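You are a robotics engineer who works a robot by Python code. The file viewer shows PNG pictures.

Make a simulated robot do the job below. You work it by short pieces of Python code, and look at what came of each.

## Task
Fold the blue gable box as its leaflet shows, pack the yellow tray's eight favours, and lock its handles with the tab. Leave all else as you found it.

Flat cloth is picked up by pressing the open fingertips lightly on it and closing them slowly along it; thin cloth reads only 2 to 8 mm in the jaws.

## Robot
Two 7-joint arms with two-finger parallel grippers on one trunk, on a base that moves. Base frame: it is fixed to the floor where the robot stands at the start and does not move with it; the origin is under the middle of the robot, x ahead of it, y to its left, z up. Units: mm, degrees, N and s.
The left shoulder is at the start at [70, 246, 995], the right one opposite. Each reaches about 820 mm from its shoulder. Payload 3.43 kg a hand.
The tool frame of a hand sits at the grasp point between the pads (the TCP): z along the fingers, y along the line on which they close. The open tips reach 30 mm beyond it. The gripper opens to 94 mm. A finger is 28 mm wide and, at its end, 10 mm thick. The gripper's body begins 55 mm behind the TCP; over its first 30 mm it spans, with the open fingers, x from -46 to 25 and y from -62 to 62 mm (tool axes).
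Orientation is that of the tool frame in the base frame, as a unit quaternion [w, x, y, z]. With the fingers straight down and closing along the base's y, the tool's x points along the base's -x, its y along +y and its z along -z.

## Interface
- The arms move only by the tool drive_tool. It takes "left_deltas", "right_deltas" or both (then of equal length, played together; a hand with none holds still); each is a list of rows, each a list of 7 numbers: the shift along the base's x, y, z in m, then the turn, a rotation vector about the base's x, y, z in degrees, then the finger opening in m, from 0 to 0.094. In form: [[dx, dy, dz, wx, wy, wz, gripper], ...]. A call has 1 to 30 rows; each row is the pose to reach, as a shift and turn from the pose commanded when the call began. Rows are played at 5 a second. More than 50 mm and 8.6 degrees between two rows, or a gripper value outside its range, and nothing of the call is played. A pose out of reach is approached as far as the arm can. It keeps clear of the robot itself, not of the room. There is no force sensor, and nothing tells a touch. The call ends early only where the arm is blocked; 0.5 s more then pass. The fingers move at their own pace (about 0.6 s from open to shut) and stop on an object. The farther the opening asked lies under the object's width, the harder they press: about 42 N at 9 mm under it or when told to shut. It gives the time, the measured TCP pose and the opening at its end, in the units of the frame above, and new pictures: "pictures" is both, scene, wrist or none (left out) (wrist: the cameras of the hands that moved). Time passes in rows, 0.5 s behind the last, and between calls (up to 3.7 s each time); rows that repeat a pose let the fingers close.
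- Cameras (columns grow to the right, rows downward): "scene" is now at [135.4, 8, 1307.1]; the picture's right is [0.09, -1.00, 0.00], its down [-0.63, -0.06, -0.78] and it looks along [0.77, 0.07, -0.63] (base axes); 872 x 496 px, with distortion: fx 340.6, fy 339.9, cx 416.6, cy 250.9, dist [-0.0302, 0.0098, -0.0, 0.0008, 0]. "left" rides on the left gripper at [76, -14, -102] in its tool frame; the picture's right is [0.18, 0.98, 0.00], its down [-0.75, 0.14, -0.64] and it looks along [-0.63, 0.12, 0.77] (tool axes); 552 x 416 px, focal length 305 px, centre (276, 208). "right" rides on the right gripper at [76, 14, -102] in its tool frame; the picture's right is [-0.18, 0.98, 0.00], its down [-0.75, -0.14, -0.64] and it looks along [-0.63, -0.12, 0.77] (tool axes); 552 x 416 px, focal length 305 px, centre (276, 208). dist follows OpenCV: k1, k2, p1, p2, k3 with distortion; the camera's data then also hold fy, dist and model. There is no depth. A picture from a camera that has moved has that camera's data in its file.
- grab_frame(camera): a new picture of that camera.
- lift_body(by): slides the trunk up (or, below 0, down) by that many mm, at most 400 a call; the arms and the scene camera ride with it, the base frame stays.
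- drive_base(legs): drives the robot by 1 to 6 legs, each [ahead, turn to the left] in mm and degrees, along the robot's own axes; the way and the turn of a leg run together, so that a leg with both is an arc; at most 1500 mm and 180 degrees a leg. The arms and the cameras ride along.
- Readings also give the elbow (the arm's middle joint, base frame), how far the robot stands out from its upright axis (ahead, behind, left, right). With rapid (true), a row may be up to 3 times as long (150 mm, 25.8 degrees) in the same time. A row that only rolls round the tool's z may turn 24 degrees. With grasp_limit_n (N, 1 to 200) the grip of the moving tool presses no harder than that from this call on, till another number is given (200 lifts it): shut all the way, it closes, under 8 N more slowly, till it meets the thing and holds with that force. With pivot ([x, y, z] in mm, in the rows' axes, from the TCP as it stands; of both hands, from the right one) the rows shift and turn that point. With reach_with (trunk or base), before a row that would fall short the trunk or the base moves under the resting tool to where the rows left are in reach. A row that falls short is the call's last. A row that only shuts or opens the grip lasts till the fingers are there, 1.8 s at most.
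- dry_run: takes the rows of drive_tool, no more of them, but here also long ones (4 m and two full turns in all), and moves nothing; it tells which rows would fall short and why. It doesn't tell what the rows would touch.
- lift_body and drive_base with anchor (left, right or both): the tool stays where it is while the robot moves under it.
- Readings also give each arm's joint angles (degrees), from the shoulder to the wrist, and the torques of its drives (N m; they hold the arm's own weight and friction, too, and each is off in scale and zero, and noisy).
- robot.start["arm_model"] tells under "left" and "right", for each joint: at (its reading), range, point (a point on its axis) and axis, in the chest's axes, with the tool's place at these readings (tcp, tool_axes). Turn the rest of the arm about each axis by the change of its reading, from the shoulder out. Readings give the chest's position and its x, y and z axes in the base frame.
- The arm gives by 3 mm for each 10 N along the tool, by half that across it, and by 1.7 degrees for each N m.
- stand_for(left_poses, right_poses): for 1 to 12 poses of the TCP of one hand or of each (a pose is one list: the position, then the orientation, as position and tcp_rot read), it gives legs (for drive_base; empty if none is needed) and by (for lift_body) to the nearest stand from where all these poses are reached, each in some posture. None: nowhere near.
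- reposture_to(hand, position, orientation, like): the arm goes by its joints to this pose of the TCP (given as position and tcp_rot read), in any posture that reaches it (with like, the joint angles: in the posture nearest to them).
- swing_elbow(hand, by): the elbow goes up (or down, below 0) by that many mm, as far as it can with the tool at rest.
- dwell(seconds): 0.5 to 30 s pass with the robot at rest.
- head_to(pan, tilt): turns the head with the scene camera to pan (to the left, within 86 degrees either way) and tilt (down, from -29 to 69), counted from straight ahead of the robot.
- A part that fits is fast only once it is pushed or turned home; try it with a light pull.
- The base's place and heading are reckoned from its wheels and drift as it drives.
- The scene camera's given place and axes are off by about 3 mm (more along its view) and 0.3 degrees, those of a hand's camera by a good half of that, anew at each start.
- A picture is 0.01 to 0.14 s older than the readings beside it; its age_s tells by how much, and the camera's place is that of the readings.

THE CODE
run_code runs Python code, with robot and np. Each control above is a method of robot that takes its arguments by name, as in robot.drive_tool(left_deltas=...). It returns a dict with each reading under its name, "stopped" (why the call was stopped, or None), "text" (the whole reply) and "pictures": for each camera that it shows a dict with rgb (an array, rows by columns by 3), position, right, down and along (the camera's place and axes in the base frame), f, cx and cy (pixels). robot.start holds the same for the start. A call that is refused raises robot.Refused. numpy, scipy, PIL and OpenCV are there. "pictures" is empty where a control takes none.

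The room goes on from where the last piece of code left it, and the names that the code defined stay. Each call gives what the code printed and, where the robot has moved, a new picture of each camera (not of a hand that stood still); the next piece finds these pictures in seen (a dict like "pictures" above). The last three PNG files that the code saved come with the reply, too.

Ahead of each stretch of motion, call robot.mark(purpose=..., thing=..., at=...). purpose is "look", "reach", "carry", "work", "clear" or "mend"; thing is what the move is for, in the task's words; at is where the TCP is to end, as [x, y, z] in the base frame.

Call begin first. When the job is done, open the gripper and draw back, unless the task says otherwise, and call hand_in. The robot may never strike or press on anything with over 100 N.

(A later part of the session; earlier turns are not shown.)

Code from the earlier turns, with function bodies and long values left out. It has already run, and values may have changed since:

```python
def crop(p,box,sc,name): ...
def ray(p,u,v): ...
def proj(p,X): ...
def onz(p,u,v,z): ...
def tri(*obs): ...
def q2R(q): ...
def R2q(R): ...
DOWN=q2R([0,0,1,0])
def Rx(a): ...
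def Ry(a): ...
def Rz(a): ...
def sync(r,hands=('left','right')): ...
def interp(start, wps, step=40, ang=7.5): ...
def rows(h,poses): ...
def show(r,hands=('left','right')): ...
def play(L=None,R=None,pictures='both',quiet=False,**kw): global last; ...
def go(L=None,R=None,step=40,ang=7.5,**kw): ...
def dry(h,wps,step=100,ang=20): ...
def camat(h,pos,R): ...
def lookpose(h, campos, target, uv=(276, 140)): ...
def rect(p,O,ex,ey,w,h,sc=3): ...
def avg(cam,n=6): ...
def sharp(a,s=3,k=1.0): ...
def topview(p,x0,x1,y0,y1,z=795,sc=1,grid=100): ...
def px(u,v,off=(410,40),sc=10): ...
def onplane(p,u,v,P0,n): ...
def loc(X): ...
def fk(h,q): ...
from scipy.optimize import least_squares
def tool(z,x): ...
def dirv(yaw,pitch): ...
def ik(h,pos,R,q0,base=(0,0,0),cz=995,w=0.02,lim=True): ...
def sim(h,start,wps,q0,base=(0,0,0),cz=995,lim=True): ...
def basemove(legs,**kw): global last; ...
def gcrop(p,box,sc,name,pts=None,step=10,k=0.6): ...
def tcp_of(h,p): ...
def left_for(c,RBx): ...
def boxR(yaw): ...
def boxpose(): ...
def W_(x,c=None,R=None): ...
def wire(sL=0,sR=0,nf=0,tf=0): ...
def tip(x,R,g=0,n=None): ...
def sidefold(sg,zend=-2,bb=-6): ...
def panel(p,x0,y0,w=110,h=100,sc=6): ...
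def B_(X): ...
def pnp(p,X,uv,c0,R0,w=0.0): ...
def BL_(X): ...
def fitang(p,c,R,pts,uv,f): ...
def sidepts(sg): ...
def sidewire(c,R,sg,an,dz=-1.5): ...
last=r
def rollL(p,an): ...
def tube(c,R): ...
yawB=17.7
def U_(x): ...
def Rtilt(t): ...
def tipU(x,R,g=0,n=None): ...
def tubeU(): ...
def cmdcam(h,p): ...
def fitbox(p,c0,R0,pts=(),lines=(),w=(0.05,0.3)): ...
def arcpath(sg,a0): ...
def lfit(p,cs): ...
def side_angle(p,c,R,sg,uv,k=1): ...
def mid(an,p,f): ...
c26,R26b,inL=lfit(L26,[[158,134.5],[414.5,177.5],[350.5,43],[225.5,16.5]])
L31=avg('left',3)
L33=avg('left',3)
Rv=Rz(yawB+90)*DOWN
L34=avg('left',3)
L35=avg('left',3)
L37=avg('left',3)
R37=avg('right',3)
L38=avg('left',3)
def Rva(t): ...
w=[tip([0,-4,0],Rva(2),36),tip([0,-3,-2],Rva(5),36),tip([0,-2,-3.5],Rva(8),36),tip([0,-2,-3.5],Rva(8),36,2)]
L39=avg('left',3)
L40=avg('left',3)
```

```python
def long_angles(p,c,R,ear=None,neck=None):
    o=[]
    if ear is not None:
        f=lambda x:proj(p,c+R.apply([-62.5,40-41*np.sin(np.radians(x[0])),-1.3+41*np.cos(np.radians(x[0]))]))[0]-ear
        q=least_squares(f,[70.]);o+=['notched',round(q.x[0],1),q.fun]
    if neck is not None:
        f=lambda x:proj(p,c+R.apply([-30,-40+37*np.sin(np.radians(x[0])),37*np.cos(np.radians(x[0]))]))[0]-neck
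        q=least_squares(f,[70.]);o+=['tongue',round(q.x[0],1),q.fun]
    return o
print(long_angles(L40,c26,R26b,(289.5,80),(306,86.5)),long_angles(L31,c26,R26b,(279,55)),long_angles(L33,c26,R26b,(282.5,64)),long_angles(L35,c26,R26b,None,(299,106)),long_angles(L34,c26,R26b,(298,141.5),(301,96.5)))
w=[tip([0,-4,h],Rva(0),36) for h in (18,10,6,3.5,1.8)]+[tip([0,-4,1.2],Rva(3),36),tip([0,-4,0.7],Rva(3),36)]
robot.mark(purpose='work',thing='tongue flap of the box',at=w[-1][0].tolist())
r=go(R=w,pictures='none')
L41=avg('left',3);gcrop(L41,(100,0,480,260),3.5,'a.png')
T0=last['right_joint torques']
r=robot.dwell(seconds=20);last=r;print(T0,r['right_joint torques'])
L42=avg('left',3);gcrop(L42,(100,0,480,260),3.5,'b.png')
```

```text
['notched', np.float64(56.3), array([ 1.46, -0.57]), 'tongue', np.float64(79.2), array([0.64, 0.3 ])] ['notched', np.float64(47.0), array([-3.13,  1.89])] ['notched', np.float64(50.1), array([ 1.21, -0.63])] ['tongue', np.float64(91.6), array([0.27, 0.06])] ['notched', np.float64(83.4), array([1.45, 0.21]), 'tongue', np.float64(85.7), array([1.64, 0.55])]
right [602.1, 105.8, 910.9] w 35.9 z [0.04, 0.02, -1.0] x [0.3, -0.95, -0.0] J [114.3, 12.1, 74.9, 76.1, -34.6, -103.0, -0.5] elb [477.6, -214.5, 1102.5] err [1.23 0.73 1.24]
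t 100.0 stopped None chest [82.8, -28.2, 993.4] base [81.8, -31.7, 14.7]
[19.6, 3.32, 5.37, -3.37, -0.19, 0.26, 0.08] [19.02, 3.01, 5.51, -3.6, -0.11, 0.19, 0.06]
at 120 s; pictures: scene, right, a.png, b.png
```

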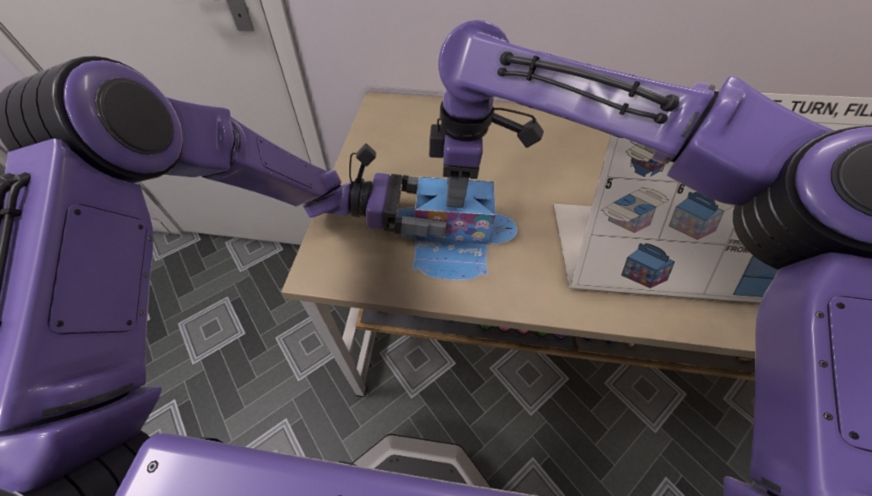

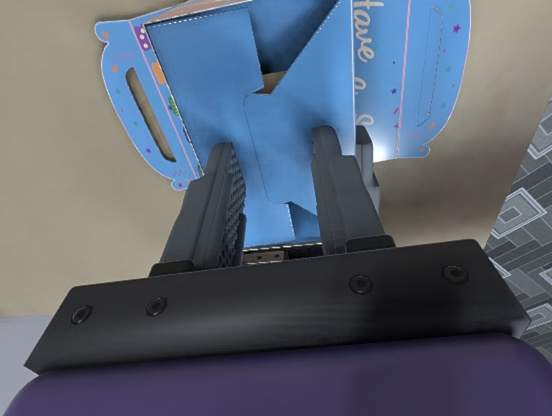

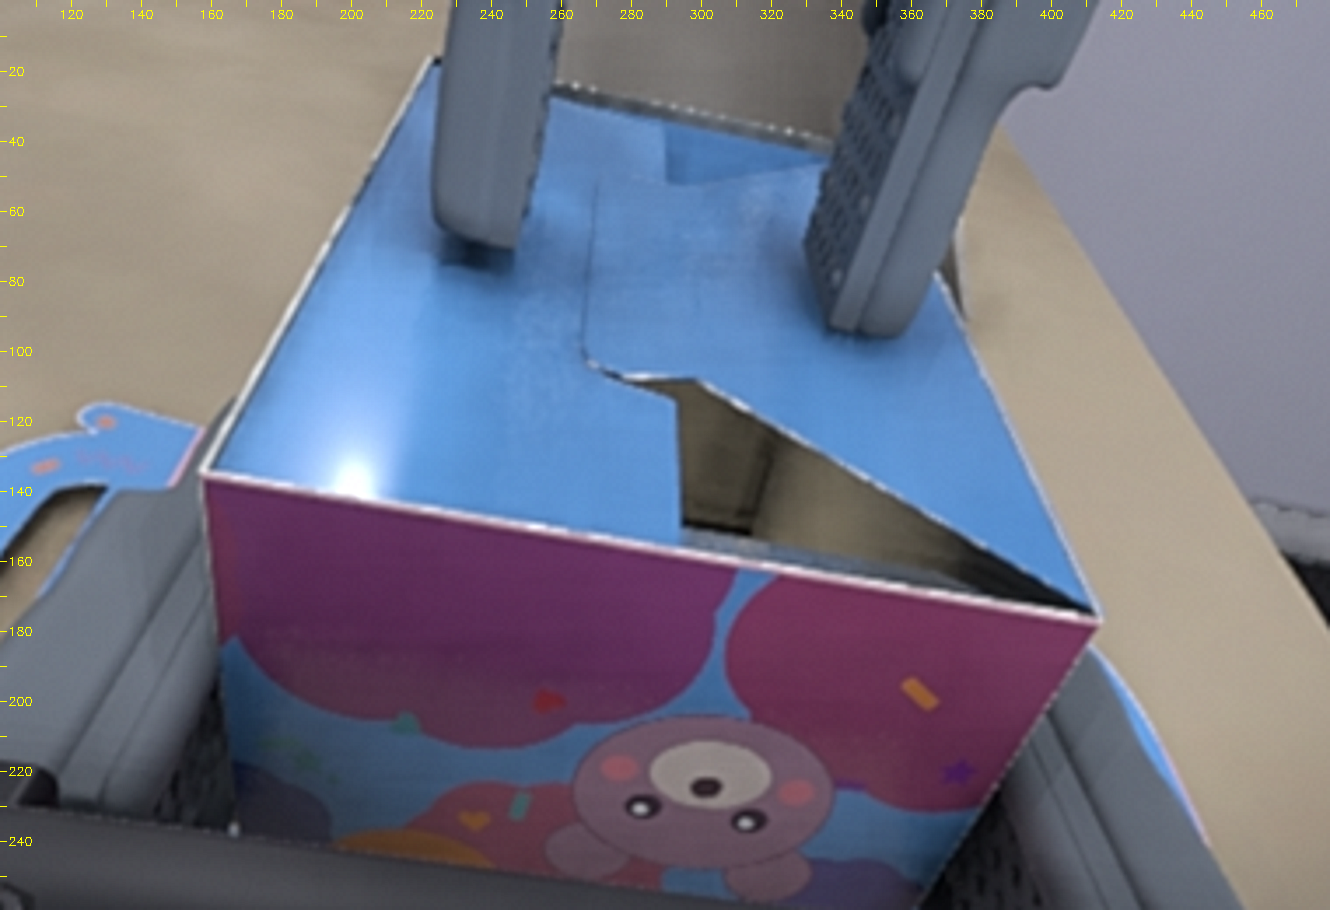

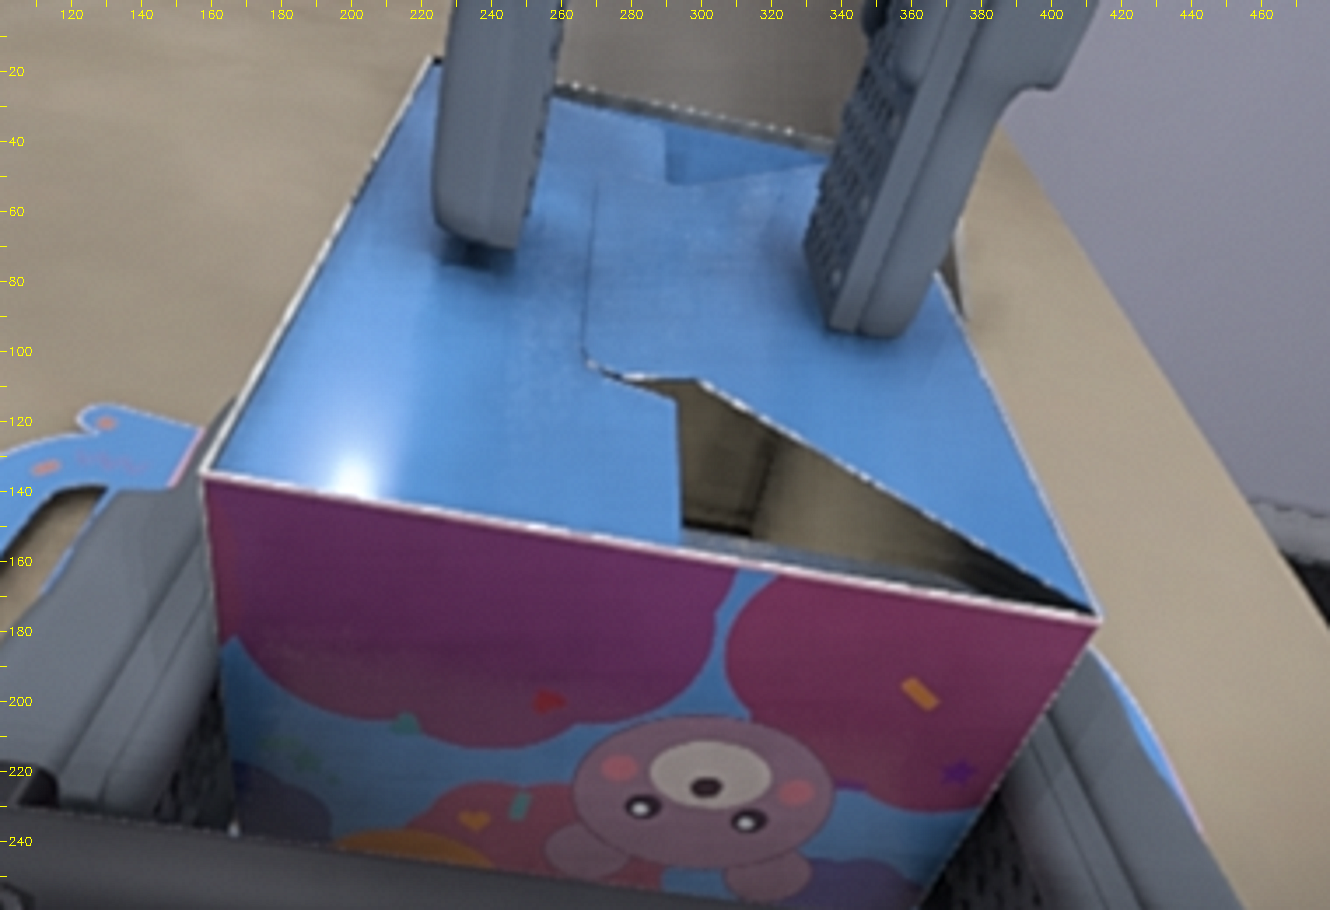

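```python
w=[tip([0,-4,3],Rva(3),36),tip([0,-4,8],Rva(1),36),tip([0,-4,22],Rva(0),36)]
robot.mark(purpose='clear',thing='tongue flap of the box',at=w[-1][0].tolist())
r=go(R=w)
print(last['right_joint torques'])
L43=avg('left',3);gcrop(L43,(100,0,480,260),3.5,'b.png')
```

```text
right [602.6, 105.2, 929.8] w 35.9 z [-0.0, -0.0, -1.0] x [0.3, -0.95, 0.0] J [114.5, 10.6, 76.3, 71.5, -29.0, -109.4, 0.2] elb [477.1, -206.2, 1111.0] err [ 0.24 -0.35 -1.2 ]
t 121.0 stopped None chest [83.3, -28.0, 994.9] base [81.8, -31.7, 14.7]
[21.05, 2.95, 6.0, -4.48, 0.06, 0.11, 0.06]
at 121 s; pictures: scene, right, b.png
```

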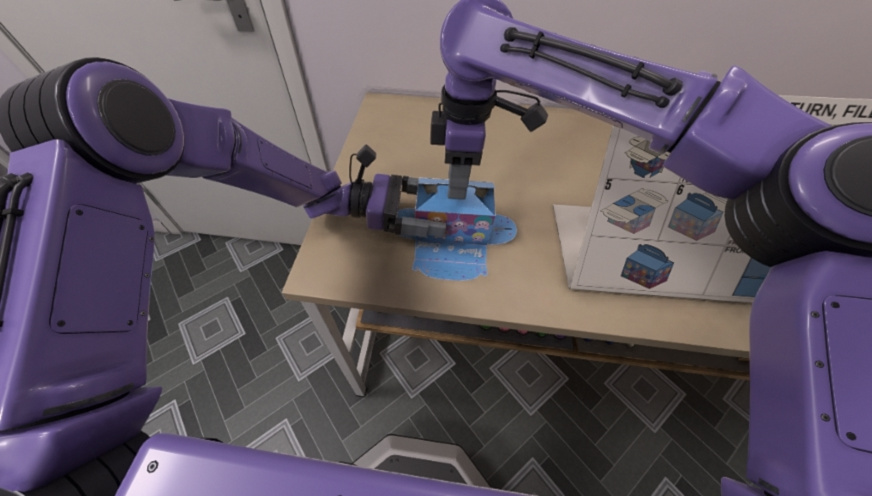

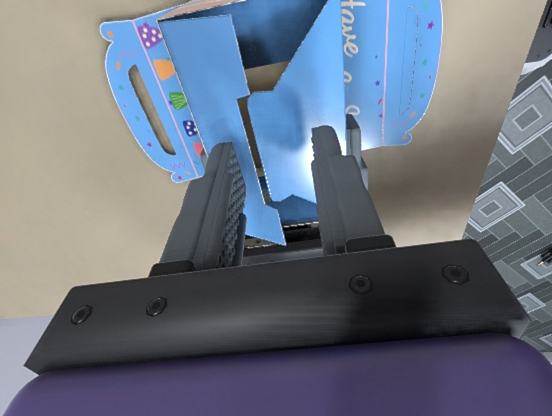

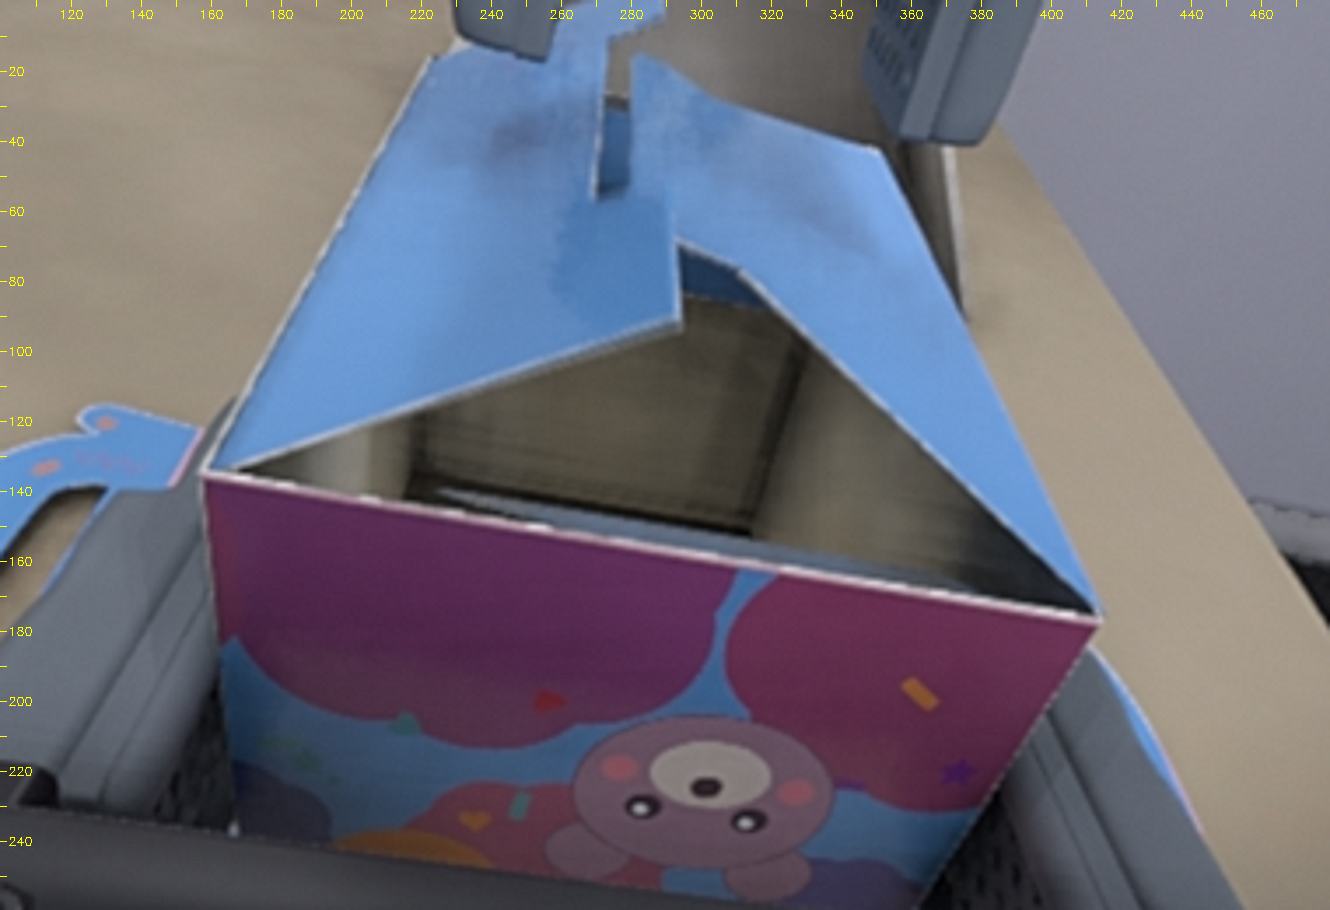

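```python
print(long_angles(L43,c26,R26b,(293.5,92),(310.5,77)))
w=[tip([0,-4,h],Rva(0),36) for h in (12,6,3.5,1.8)]+[tip([0,-4,h],Rva(3),36) for h in (0.7,-0.5,-1.2)]
robot.mark(purpose='work',thing='tongue flap of the box',at=w[-1][0].tolist())
r=go(R=w,pictures='none');print(last['right_joint torques'])
L44=avg('left',3);gcrop(L44,(100,0,480,260),3.5,'a.png')
r=go(R=[tip([0,-4,h],Rva(3),36) for h in (-2,-2.8)],pictures='none');print(last['right_joint torques'])
L45=avg('left',3);gcrop(L45,(100,0,480,260),3.5,'b.png')
```

```text
['notched', np.float64(61.2), array([ 1.7, -0.5]), 'tongue', np.float64(73.4), array([1.06, 0.63])]
right [600.0, 106.3, 910.4] w 36.1 z [0.05, 0.02, -1.0] x [0.3, -0.95, -0.0] J [113.8, 12.4, 75.4, 76.7, -35.4, -102.9, -0.2] elb [478.6, -211.6, 1106.8] err [-0.87  1.23  2.64]
t 122.8 stopped None chest [83.0, -28.1, 995.0] base [81.8, -31.7, 14.7]
[16.82, 3.24, 4.41, -3.8, -0.45, 0.01, 0.0]
right [600.1, 106.3, 910.3] w 36.1 z [0.04, 0.02, -1.0] x [0.3, -0.95, -0.01] J [113.7, 12.4, 75.4, 76.5, -35.1, -103.1, -0.3] elb [479.5, -213.2, 1106.5] err [-0.77  1.23  4.14]
t 123.2 stopped None chest [82.8, -28.0, 995.0] base [81.8, -31.7, 14.7]
[17.32, 2.85, 4.45, -4.03, -0.46, -0.03, 0.03]
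at 123 s; pictures: scene, right, a.png, b.png
```

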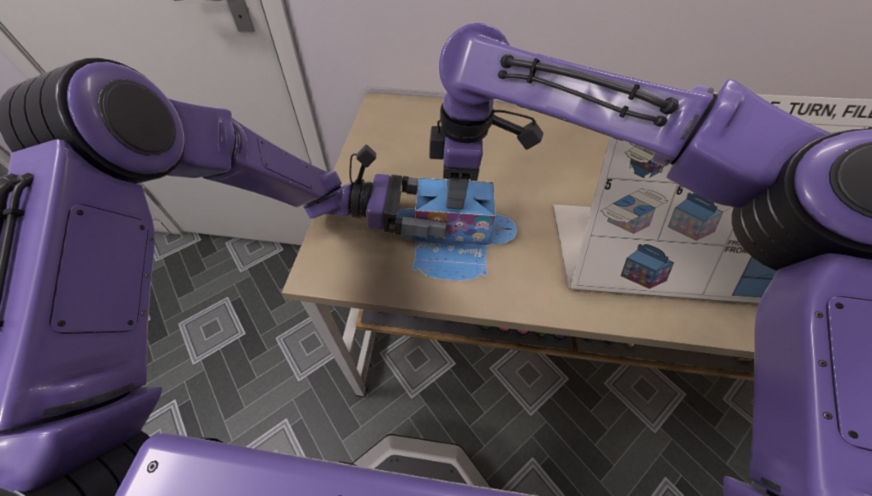

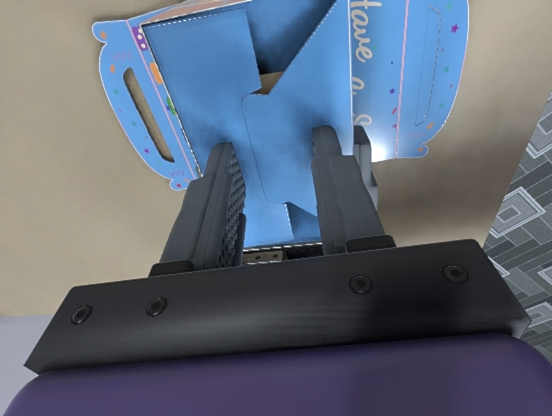

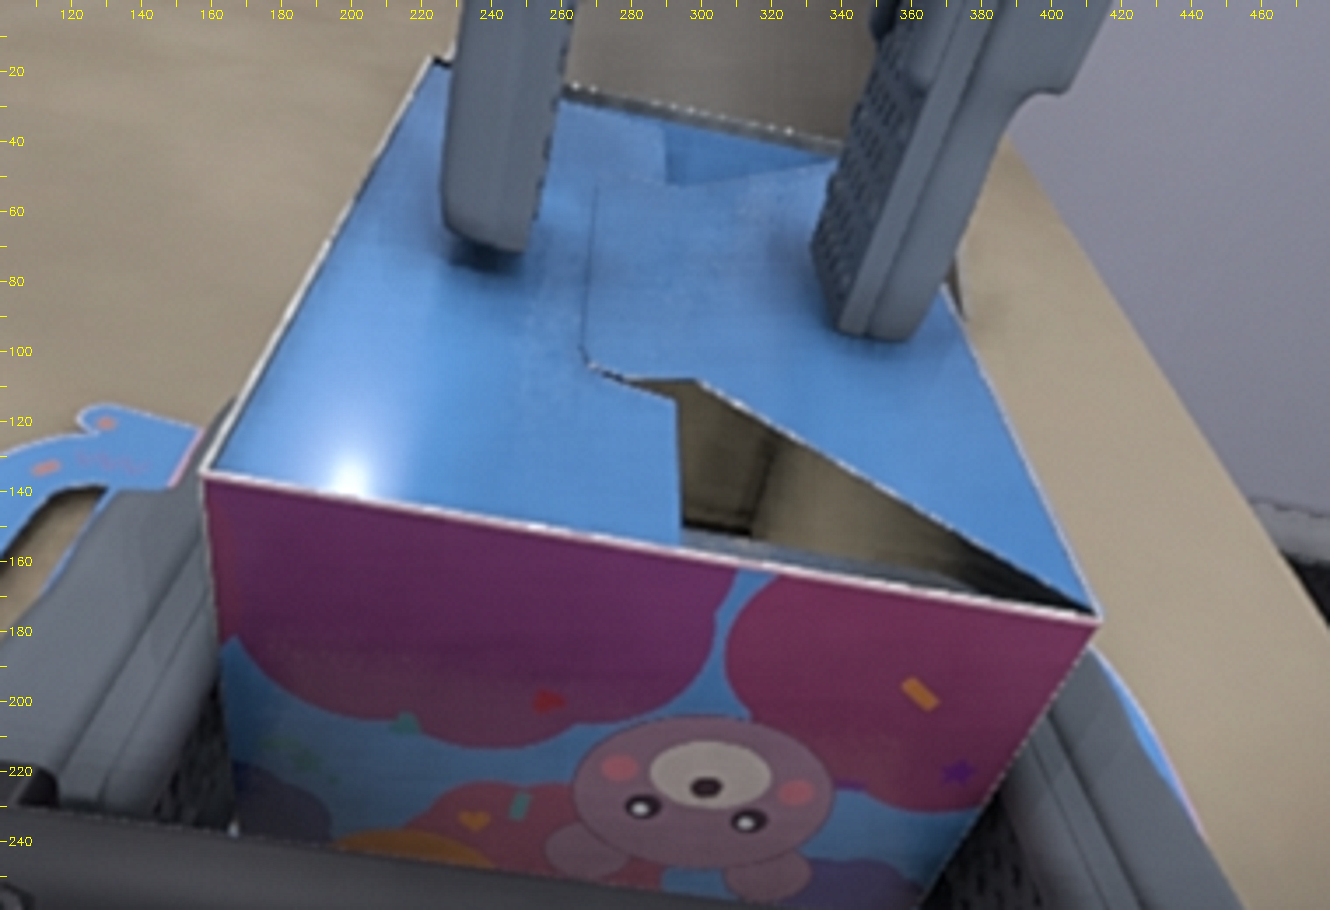

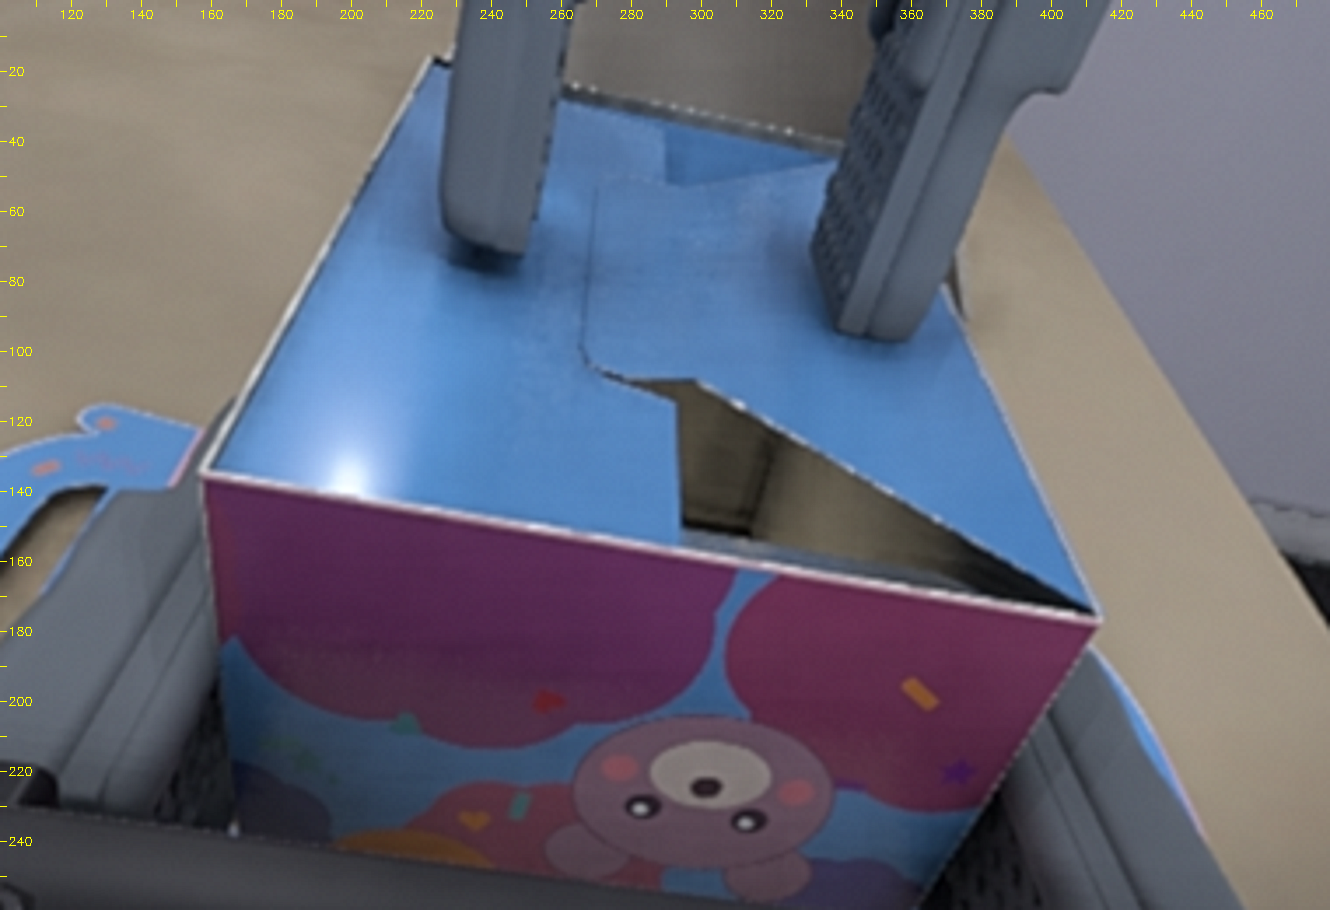

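```python
w=[tip([0,-4,1],Rva(3),36),tip([0,-4,6],Rva(1),36)]
robot.mark(purpose='clear',thing='tongue flap of the box',at=w[-1][0].tolist())
r=go(R=w)
print(last['right_joint torques'])
L46=avg('left',3);gcrop(L46,(100,0,480,260),3.5,'b.png')
```

```text
right [602.6, 106.1, 915.4] w 36.3 z [0.02, 0.01, -1.0] x [0.3, -0.95, -0.0] J [114.0, 11.4, 75.2, 74.1, -32.4, -105.2, -0.7] elb [480.4, -209.6, 1105.8] err [0.74 0.71 0.4 ]
t 124.1 stopped None chest [83.4, -27.8, 994.9] base [81.8, -31.7, 14.7]
[20.99, 2.84, 6.01, -4.29, 0.05, 0.11, 0.07]
at 124 s; pictures: scene, right, b.png
```

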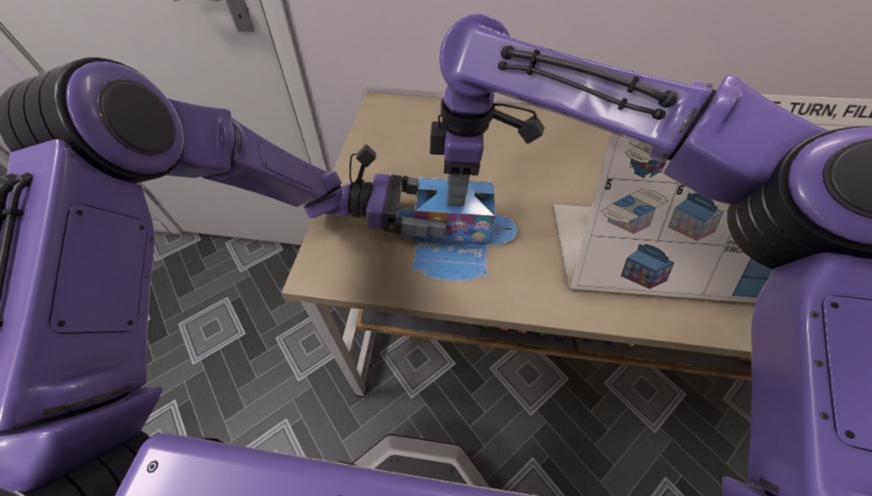

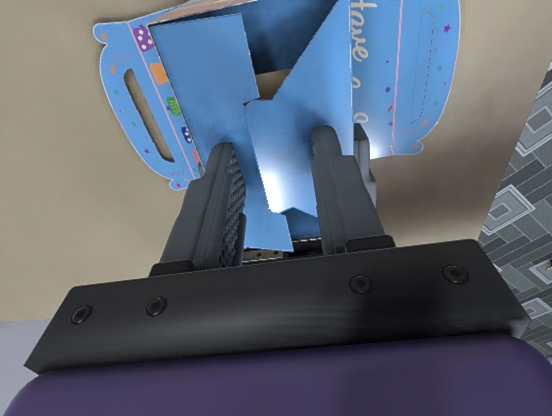

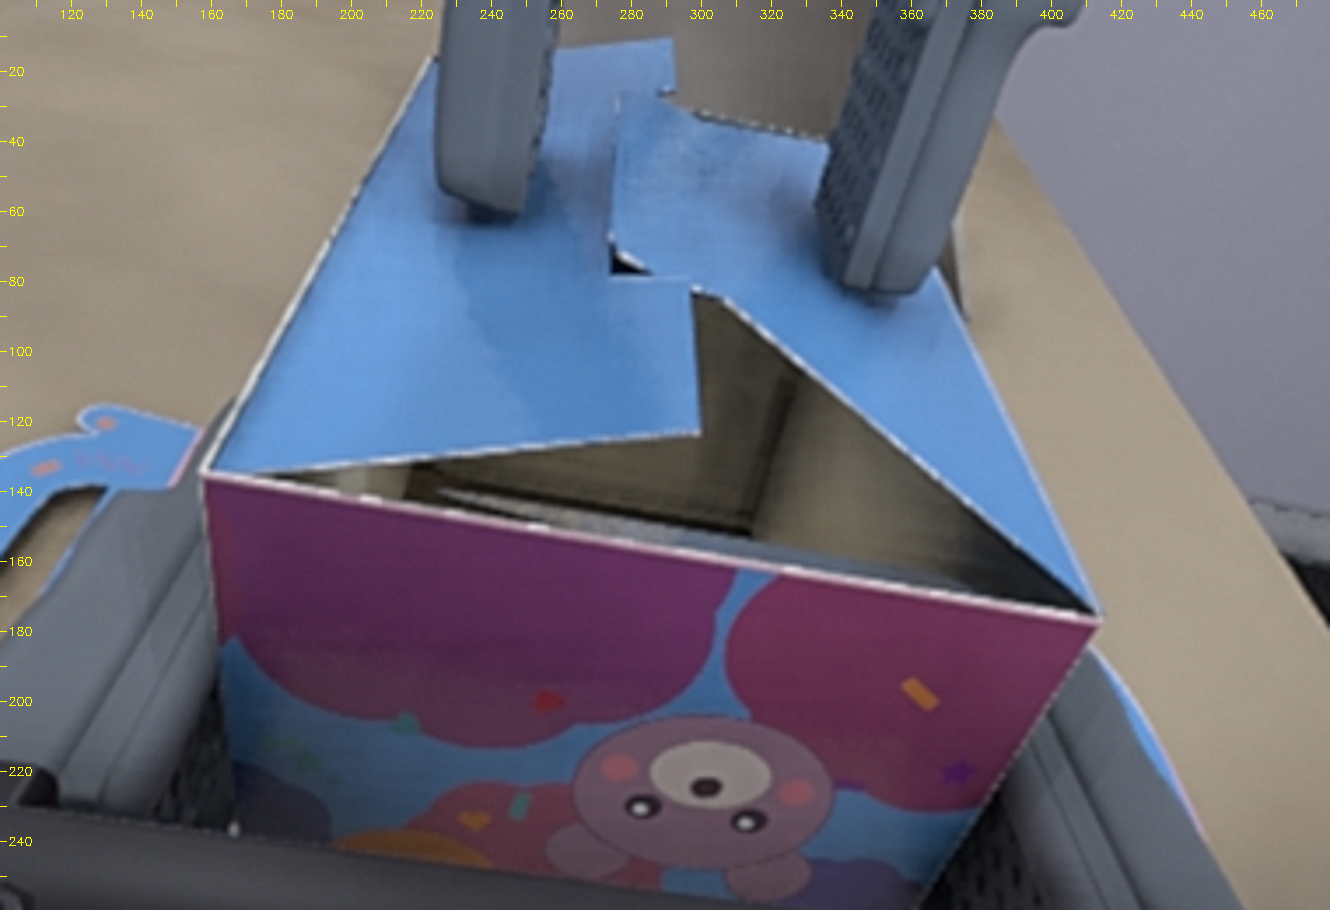

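```python
w=[tip([0,-4,3],Rva(0),36),tip([0,-4,1.2],Rva(0),36),tip([0,-3,0.5],Rva(-0.5),50),tip([0,-1.5,0],Rva(-1.2),64),tip([0,-1.5,0],Rva(-1.2),64),tip([0,-1.5,-3],Rva(-1.2),64),tip([0,-1.5,-7],Rva(-1.2),64),tip([0,-1.5,-7],Rva(-1.2),64,6)]
robot.mark(purpose='work',thing='creases of the base flaps',at=w[-1][0].tolist())
r=go(R=w,pictures='none');print(last['right_joint torques'])
L47=avg('left',3);gcrop(L47,(100,0,480,260),3.5,'a.png')
r=go(R=[tip([0,-1.5,0],Rva(-1.2),64),tip([0,-1.5,5],Rva(-1),64)]);print(last['right_joint torques'])
L48=avg('left',3);gcrop(L48,(100,0,480,260),3.5,'b.png')
```

```text
right [605.4, 105.0, 910.4] w 63.9 z [-0.01, -0.0, -1.0] x [0.3, -0.95, -0.0] J [113.0, 10.2, 74.6, 71.4, -30.8, -106.3, -1.8] elb [479.6, -201.6, 1104.1] err [ 0.06 -1.5   8.41]
t 126.8 stopped None chest [81.3, -28.3, 996.2] base [81.8, -31.7, 14.7]
[12.14, 1.99, 2.29, -2.52, -0.42, 0.41, 0.03]
right [605.4, 107.1, 913.9] w 64.3 z [-0.02, -0.01, -1.0] x [0.3, -0.95, 0.0] J [113.0, 10.3, 75.7, 71.1, -30.0, -108.2, -0.8] elb [478.0, -204.6, 1097.7] err [ 0.16  0.63 -0.1 ]
t 127.7 stopped None chest [83.2, -27.2, 994.2] base [81.8, -31.7, 14.7]
[21.26, 3.51, 6.14, -4.33, 0.09, 0.11, 0.03]
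at 128 s; pictures: scene, right, a.png, b.png
```

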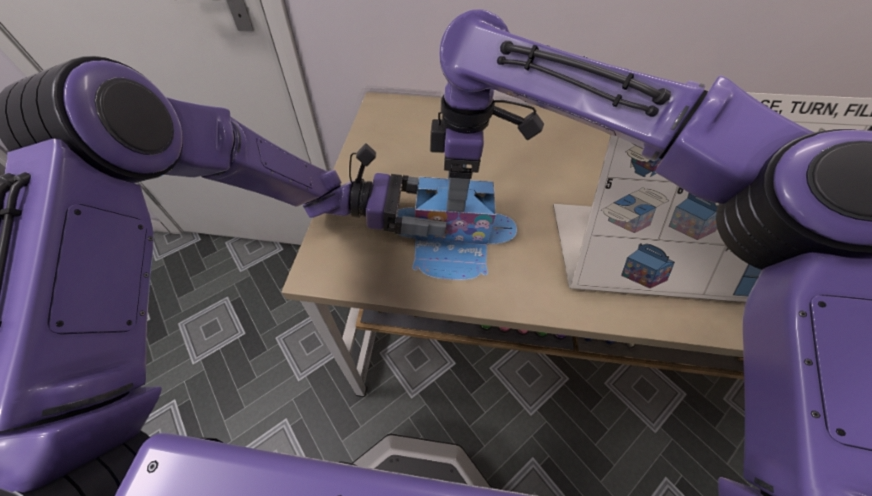

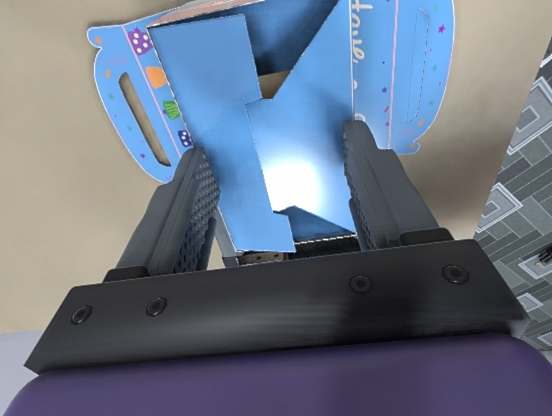

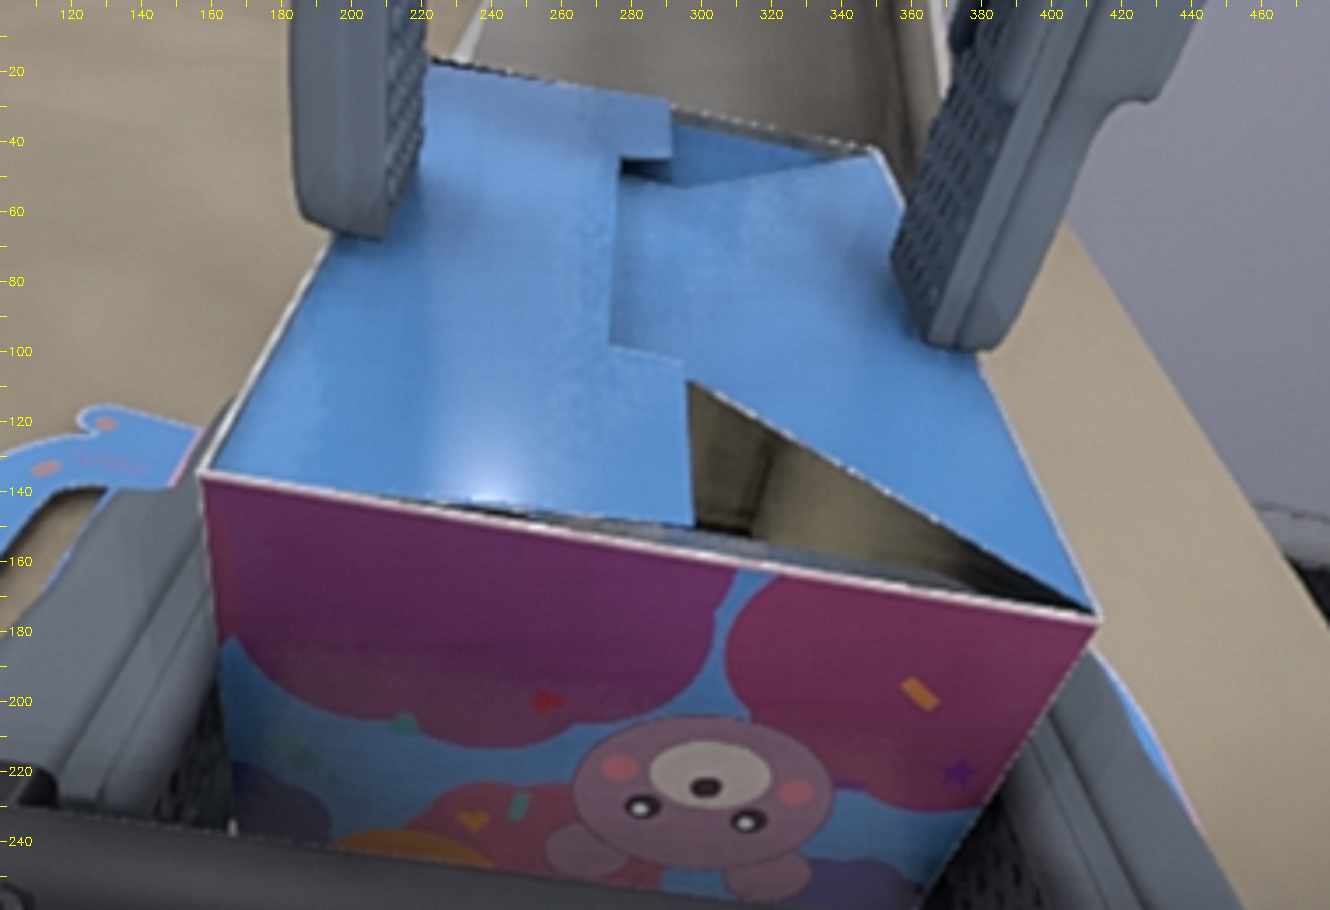

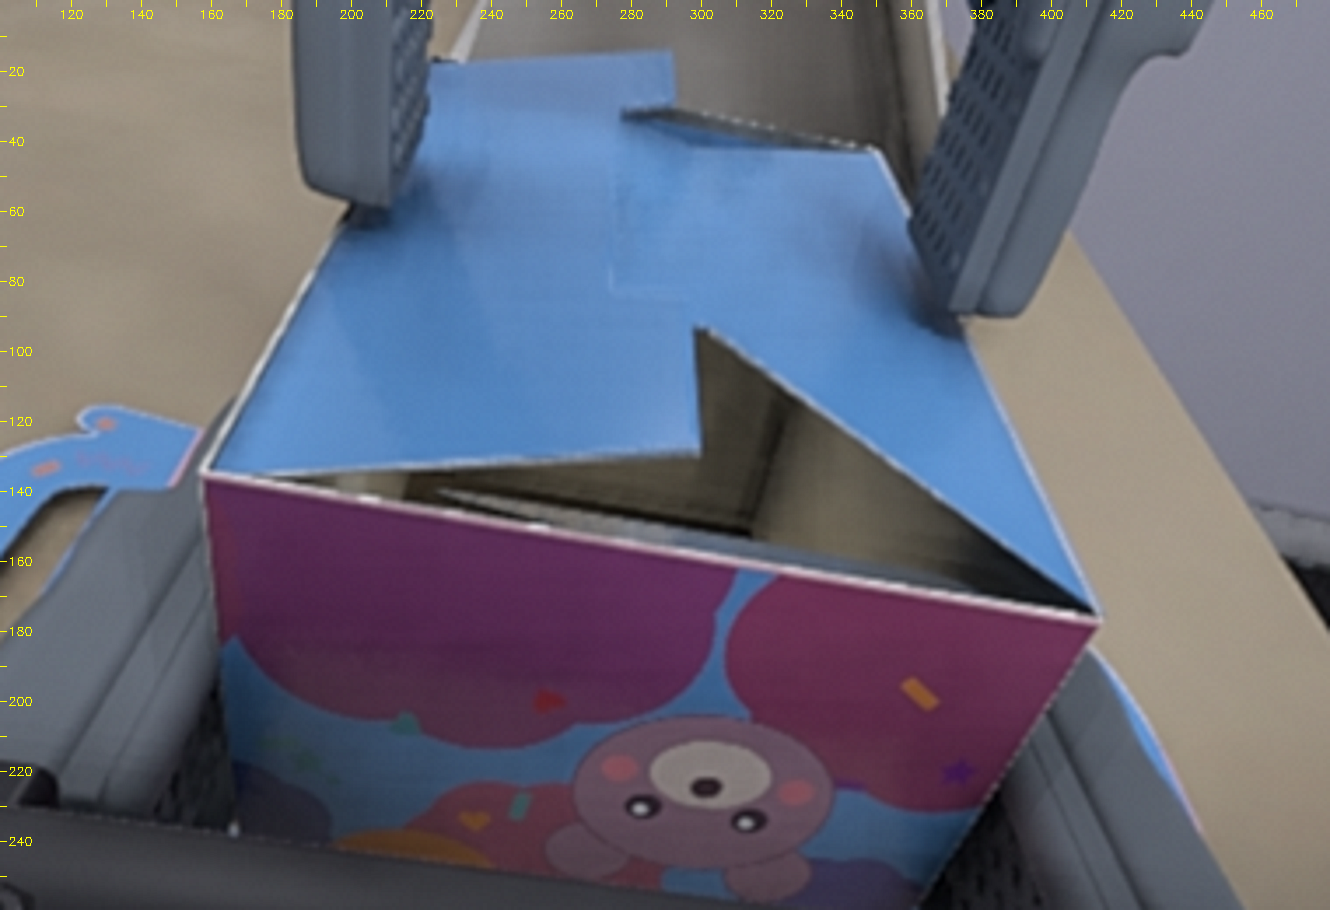

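```python
print(long_angles(L48,c26,R26b,(299.5,130),(301.5,93.5)),long_angles(L47,c26,R26b,(297.5,150),(297,108.5)))
r=robot.dwell(seconds=6);last=r
L49=avg('left',3);gcrop(L49,(100,0,480,260),3.5,'b.png')
```

```text
['notched', np.float64(78.3), array([3.21, 0.16]), 'tongue', np.float64(84.8), array([3.73, 1.37])] ['notched', np.float64(89.8), array([-0.34, -0.09]), 'tongue', np.float64(95.6), array([2.73, 0.41])]
at 135 s; pictures: scene, b.png
```

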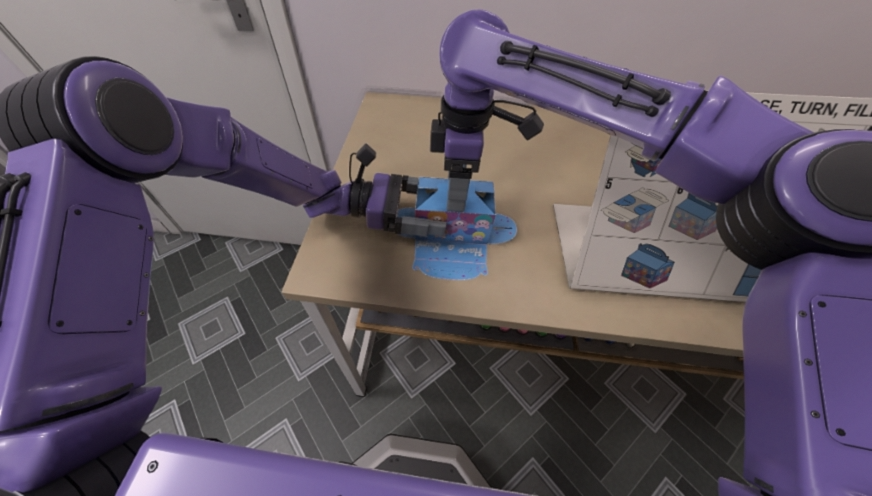

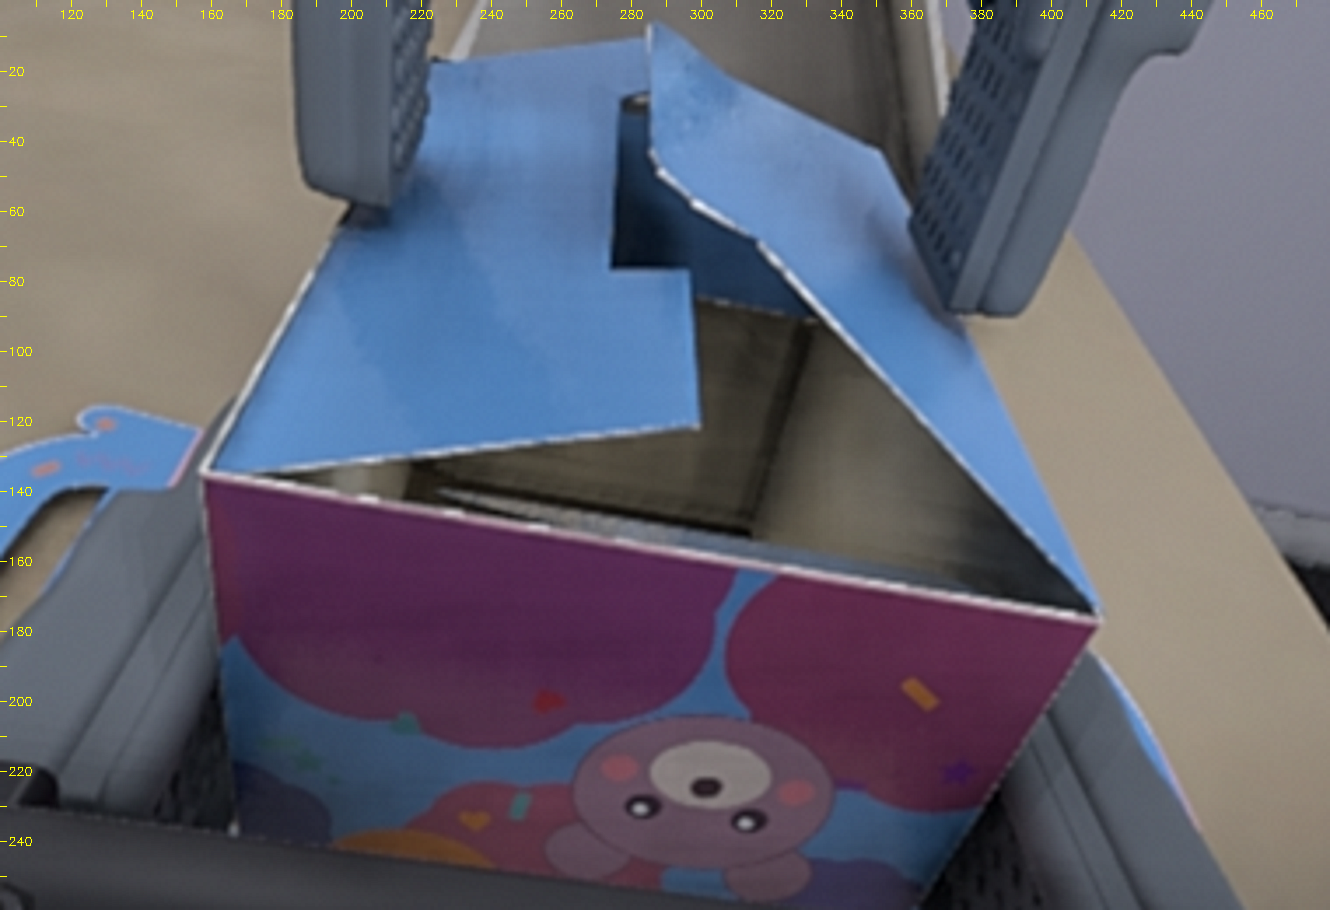

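```python
def twof(bn,bf,zn,zf):
    # near and far fingertip: inner faces at bn,bf, heights zn,zf
    t=np.degrees(np.arctan2(zf-zn,bf-bn+8));return tip([0,(bn+bf)/2,(zn+zf)/2],Rva(t),bf-bn)
w=[twof(-34,30,5,0),twof(-34,30,1,-4),twof(-34,30,-4,-10),twof(-34,30,-4,-10)+(6,)]
robot.mark(purpose='work',thing='creases of the base flaps',at=w[-1][0].tolist())
r=go(R=w,pictures='none');print(last['right_joint torques'])
L50=avg('left',3);gcrop(L50,(100,0,480,260),3.5,'a.png')
w=[twof(-34,30,1,-2),twof(-34,30,-2,2),twof(-34,30,-10,-4),twof(-34,30,-10,-4)+(6,)]
r=go(R=w,pictures='none');print(last['right_joint torques'])
L51=avg('left',3);gcrop(L51,(100,0,480,260),3.5,'b.png')
r=go(R=[twof(-34,30,0,3),twof(-34,30,10,10)]);print(last['right_joint torques'])
L52=avg('left',3);gcrop(L52,(100,0,480,260),3.5,'c.png')
```

```text
right [605.8, 107.0, 911.2] w 64.0 z [-0.06, -0.01, -1.0] x [0.3, -0.95, -0.01] J [112.1, 8.7, 75.2, 67.3, -26.7, -110.4, -1.8] elb [482.5, -194.0, 1096.0] err [-0.84  0.09  9.3 ]
t 137.1 stopped None chest [80.6, -28.6, 994.3] base [81.8, -31.7, 14.7]
[11.05, 1.59, 1.92, -1.32, 0.06, 0.39, 0.09]
right [602.1, 107.1, 911.4] w 63.7 z [0.06, 0.03, -1.0] x [0.31, -0.95, -0.01] J [114.5, 12.3, 74.8, 76.6, -35.8, -102.0, -0.8] elb [478.8, -216.1, 1105.8] err [0.21 1.7  9.5 ]
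t 139.0 stopped None chest [80.7, -28.2, 994.3] base [81.8, -31.7, 14.7]
[9.5, 0.21, 1.4, 0.2, -0.12, 0.34, 0.09]
right [604.0, 107.4, 918.7] w 64.3 z [0.0, -0.0, -1.0] x [0.31, -0.95, 0.0] J [113.3, 10.3, 76.0, 71.4, -30.8, -107.9, -0.7] elb [479.5, -203.3, 1101.3] err [-0.27  1.24 -0.3 ]
t 139.9 stopped None chest [82.0, -27.9, 995.5] base [81.8, -31.7, 14.7]
[21.17, 3.55, 6.07, -3.56, -0.09, 0.22, 0.1]
at 140 s; pictures: scene, right, a.png, b.png, c.png
```

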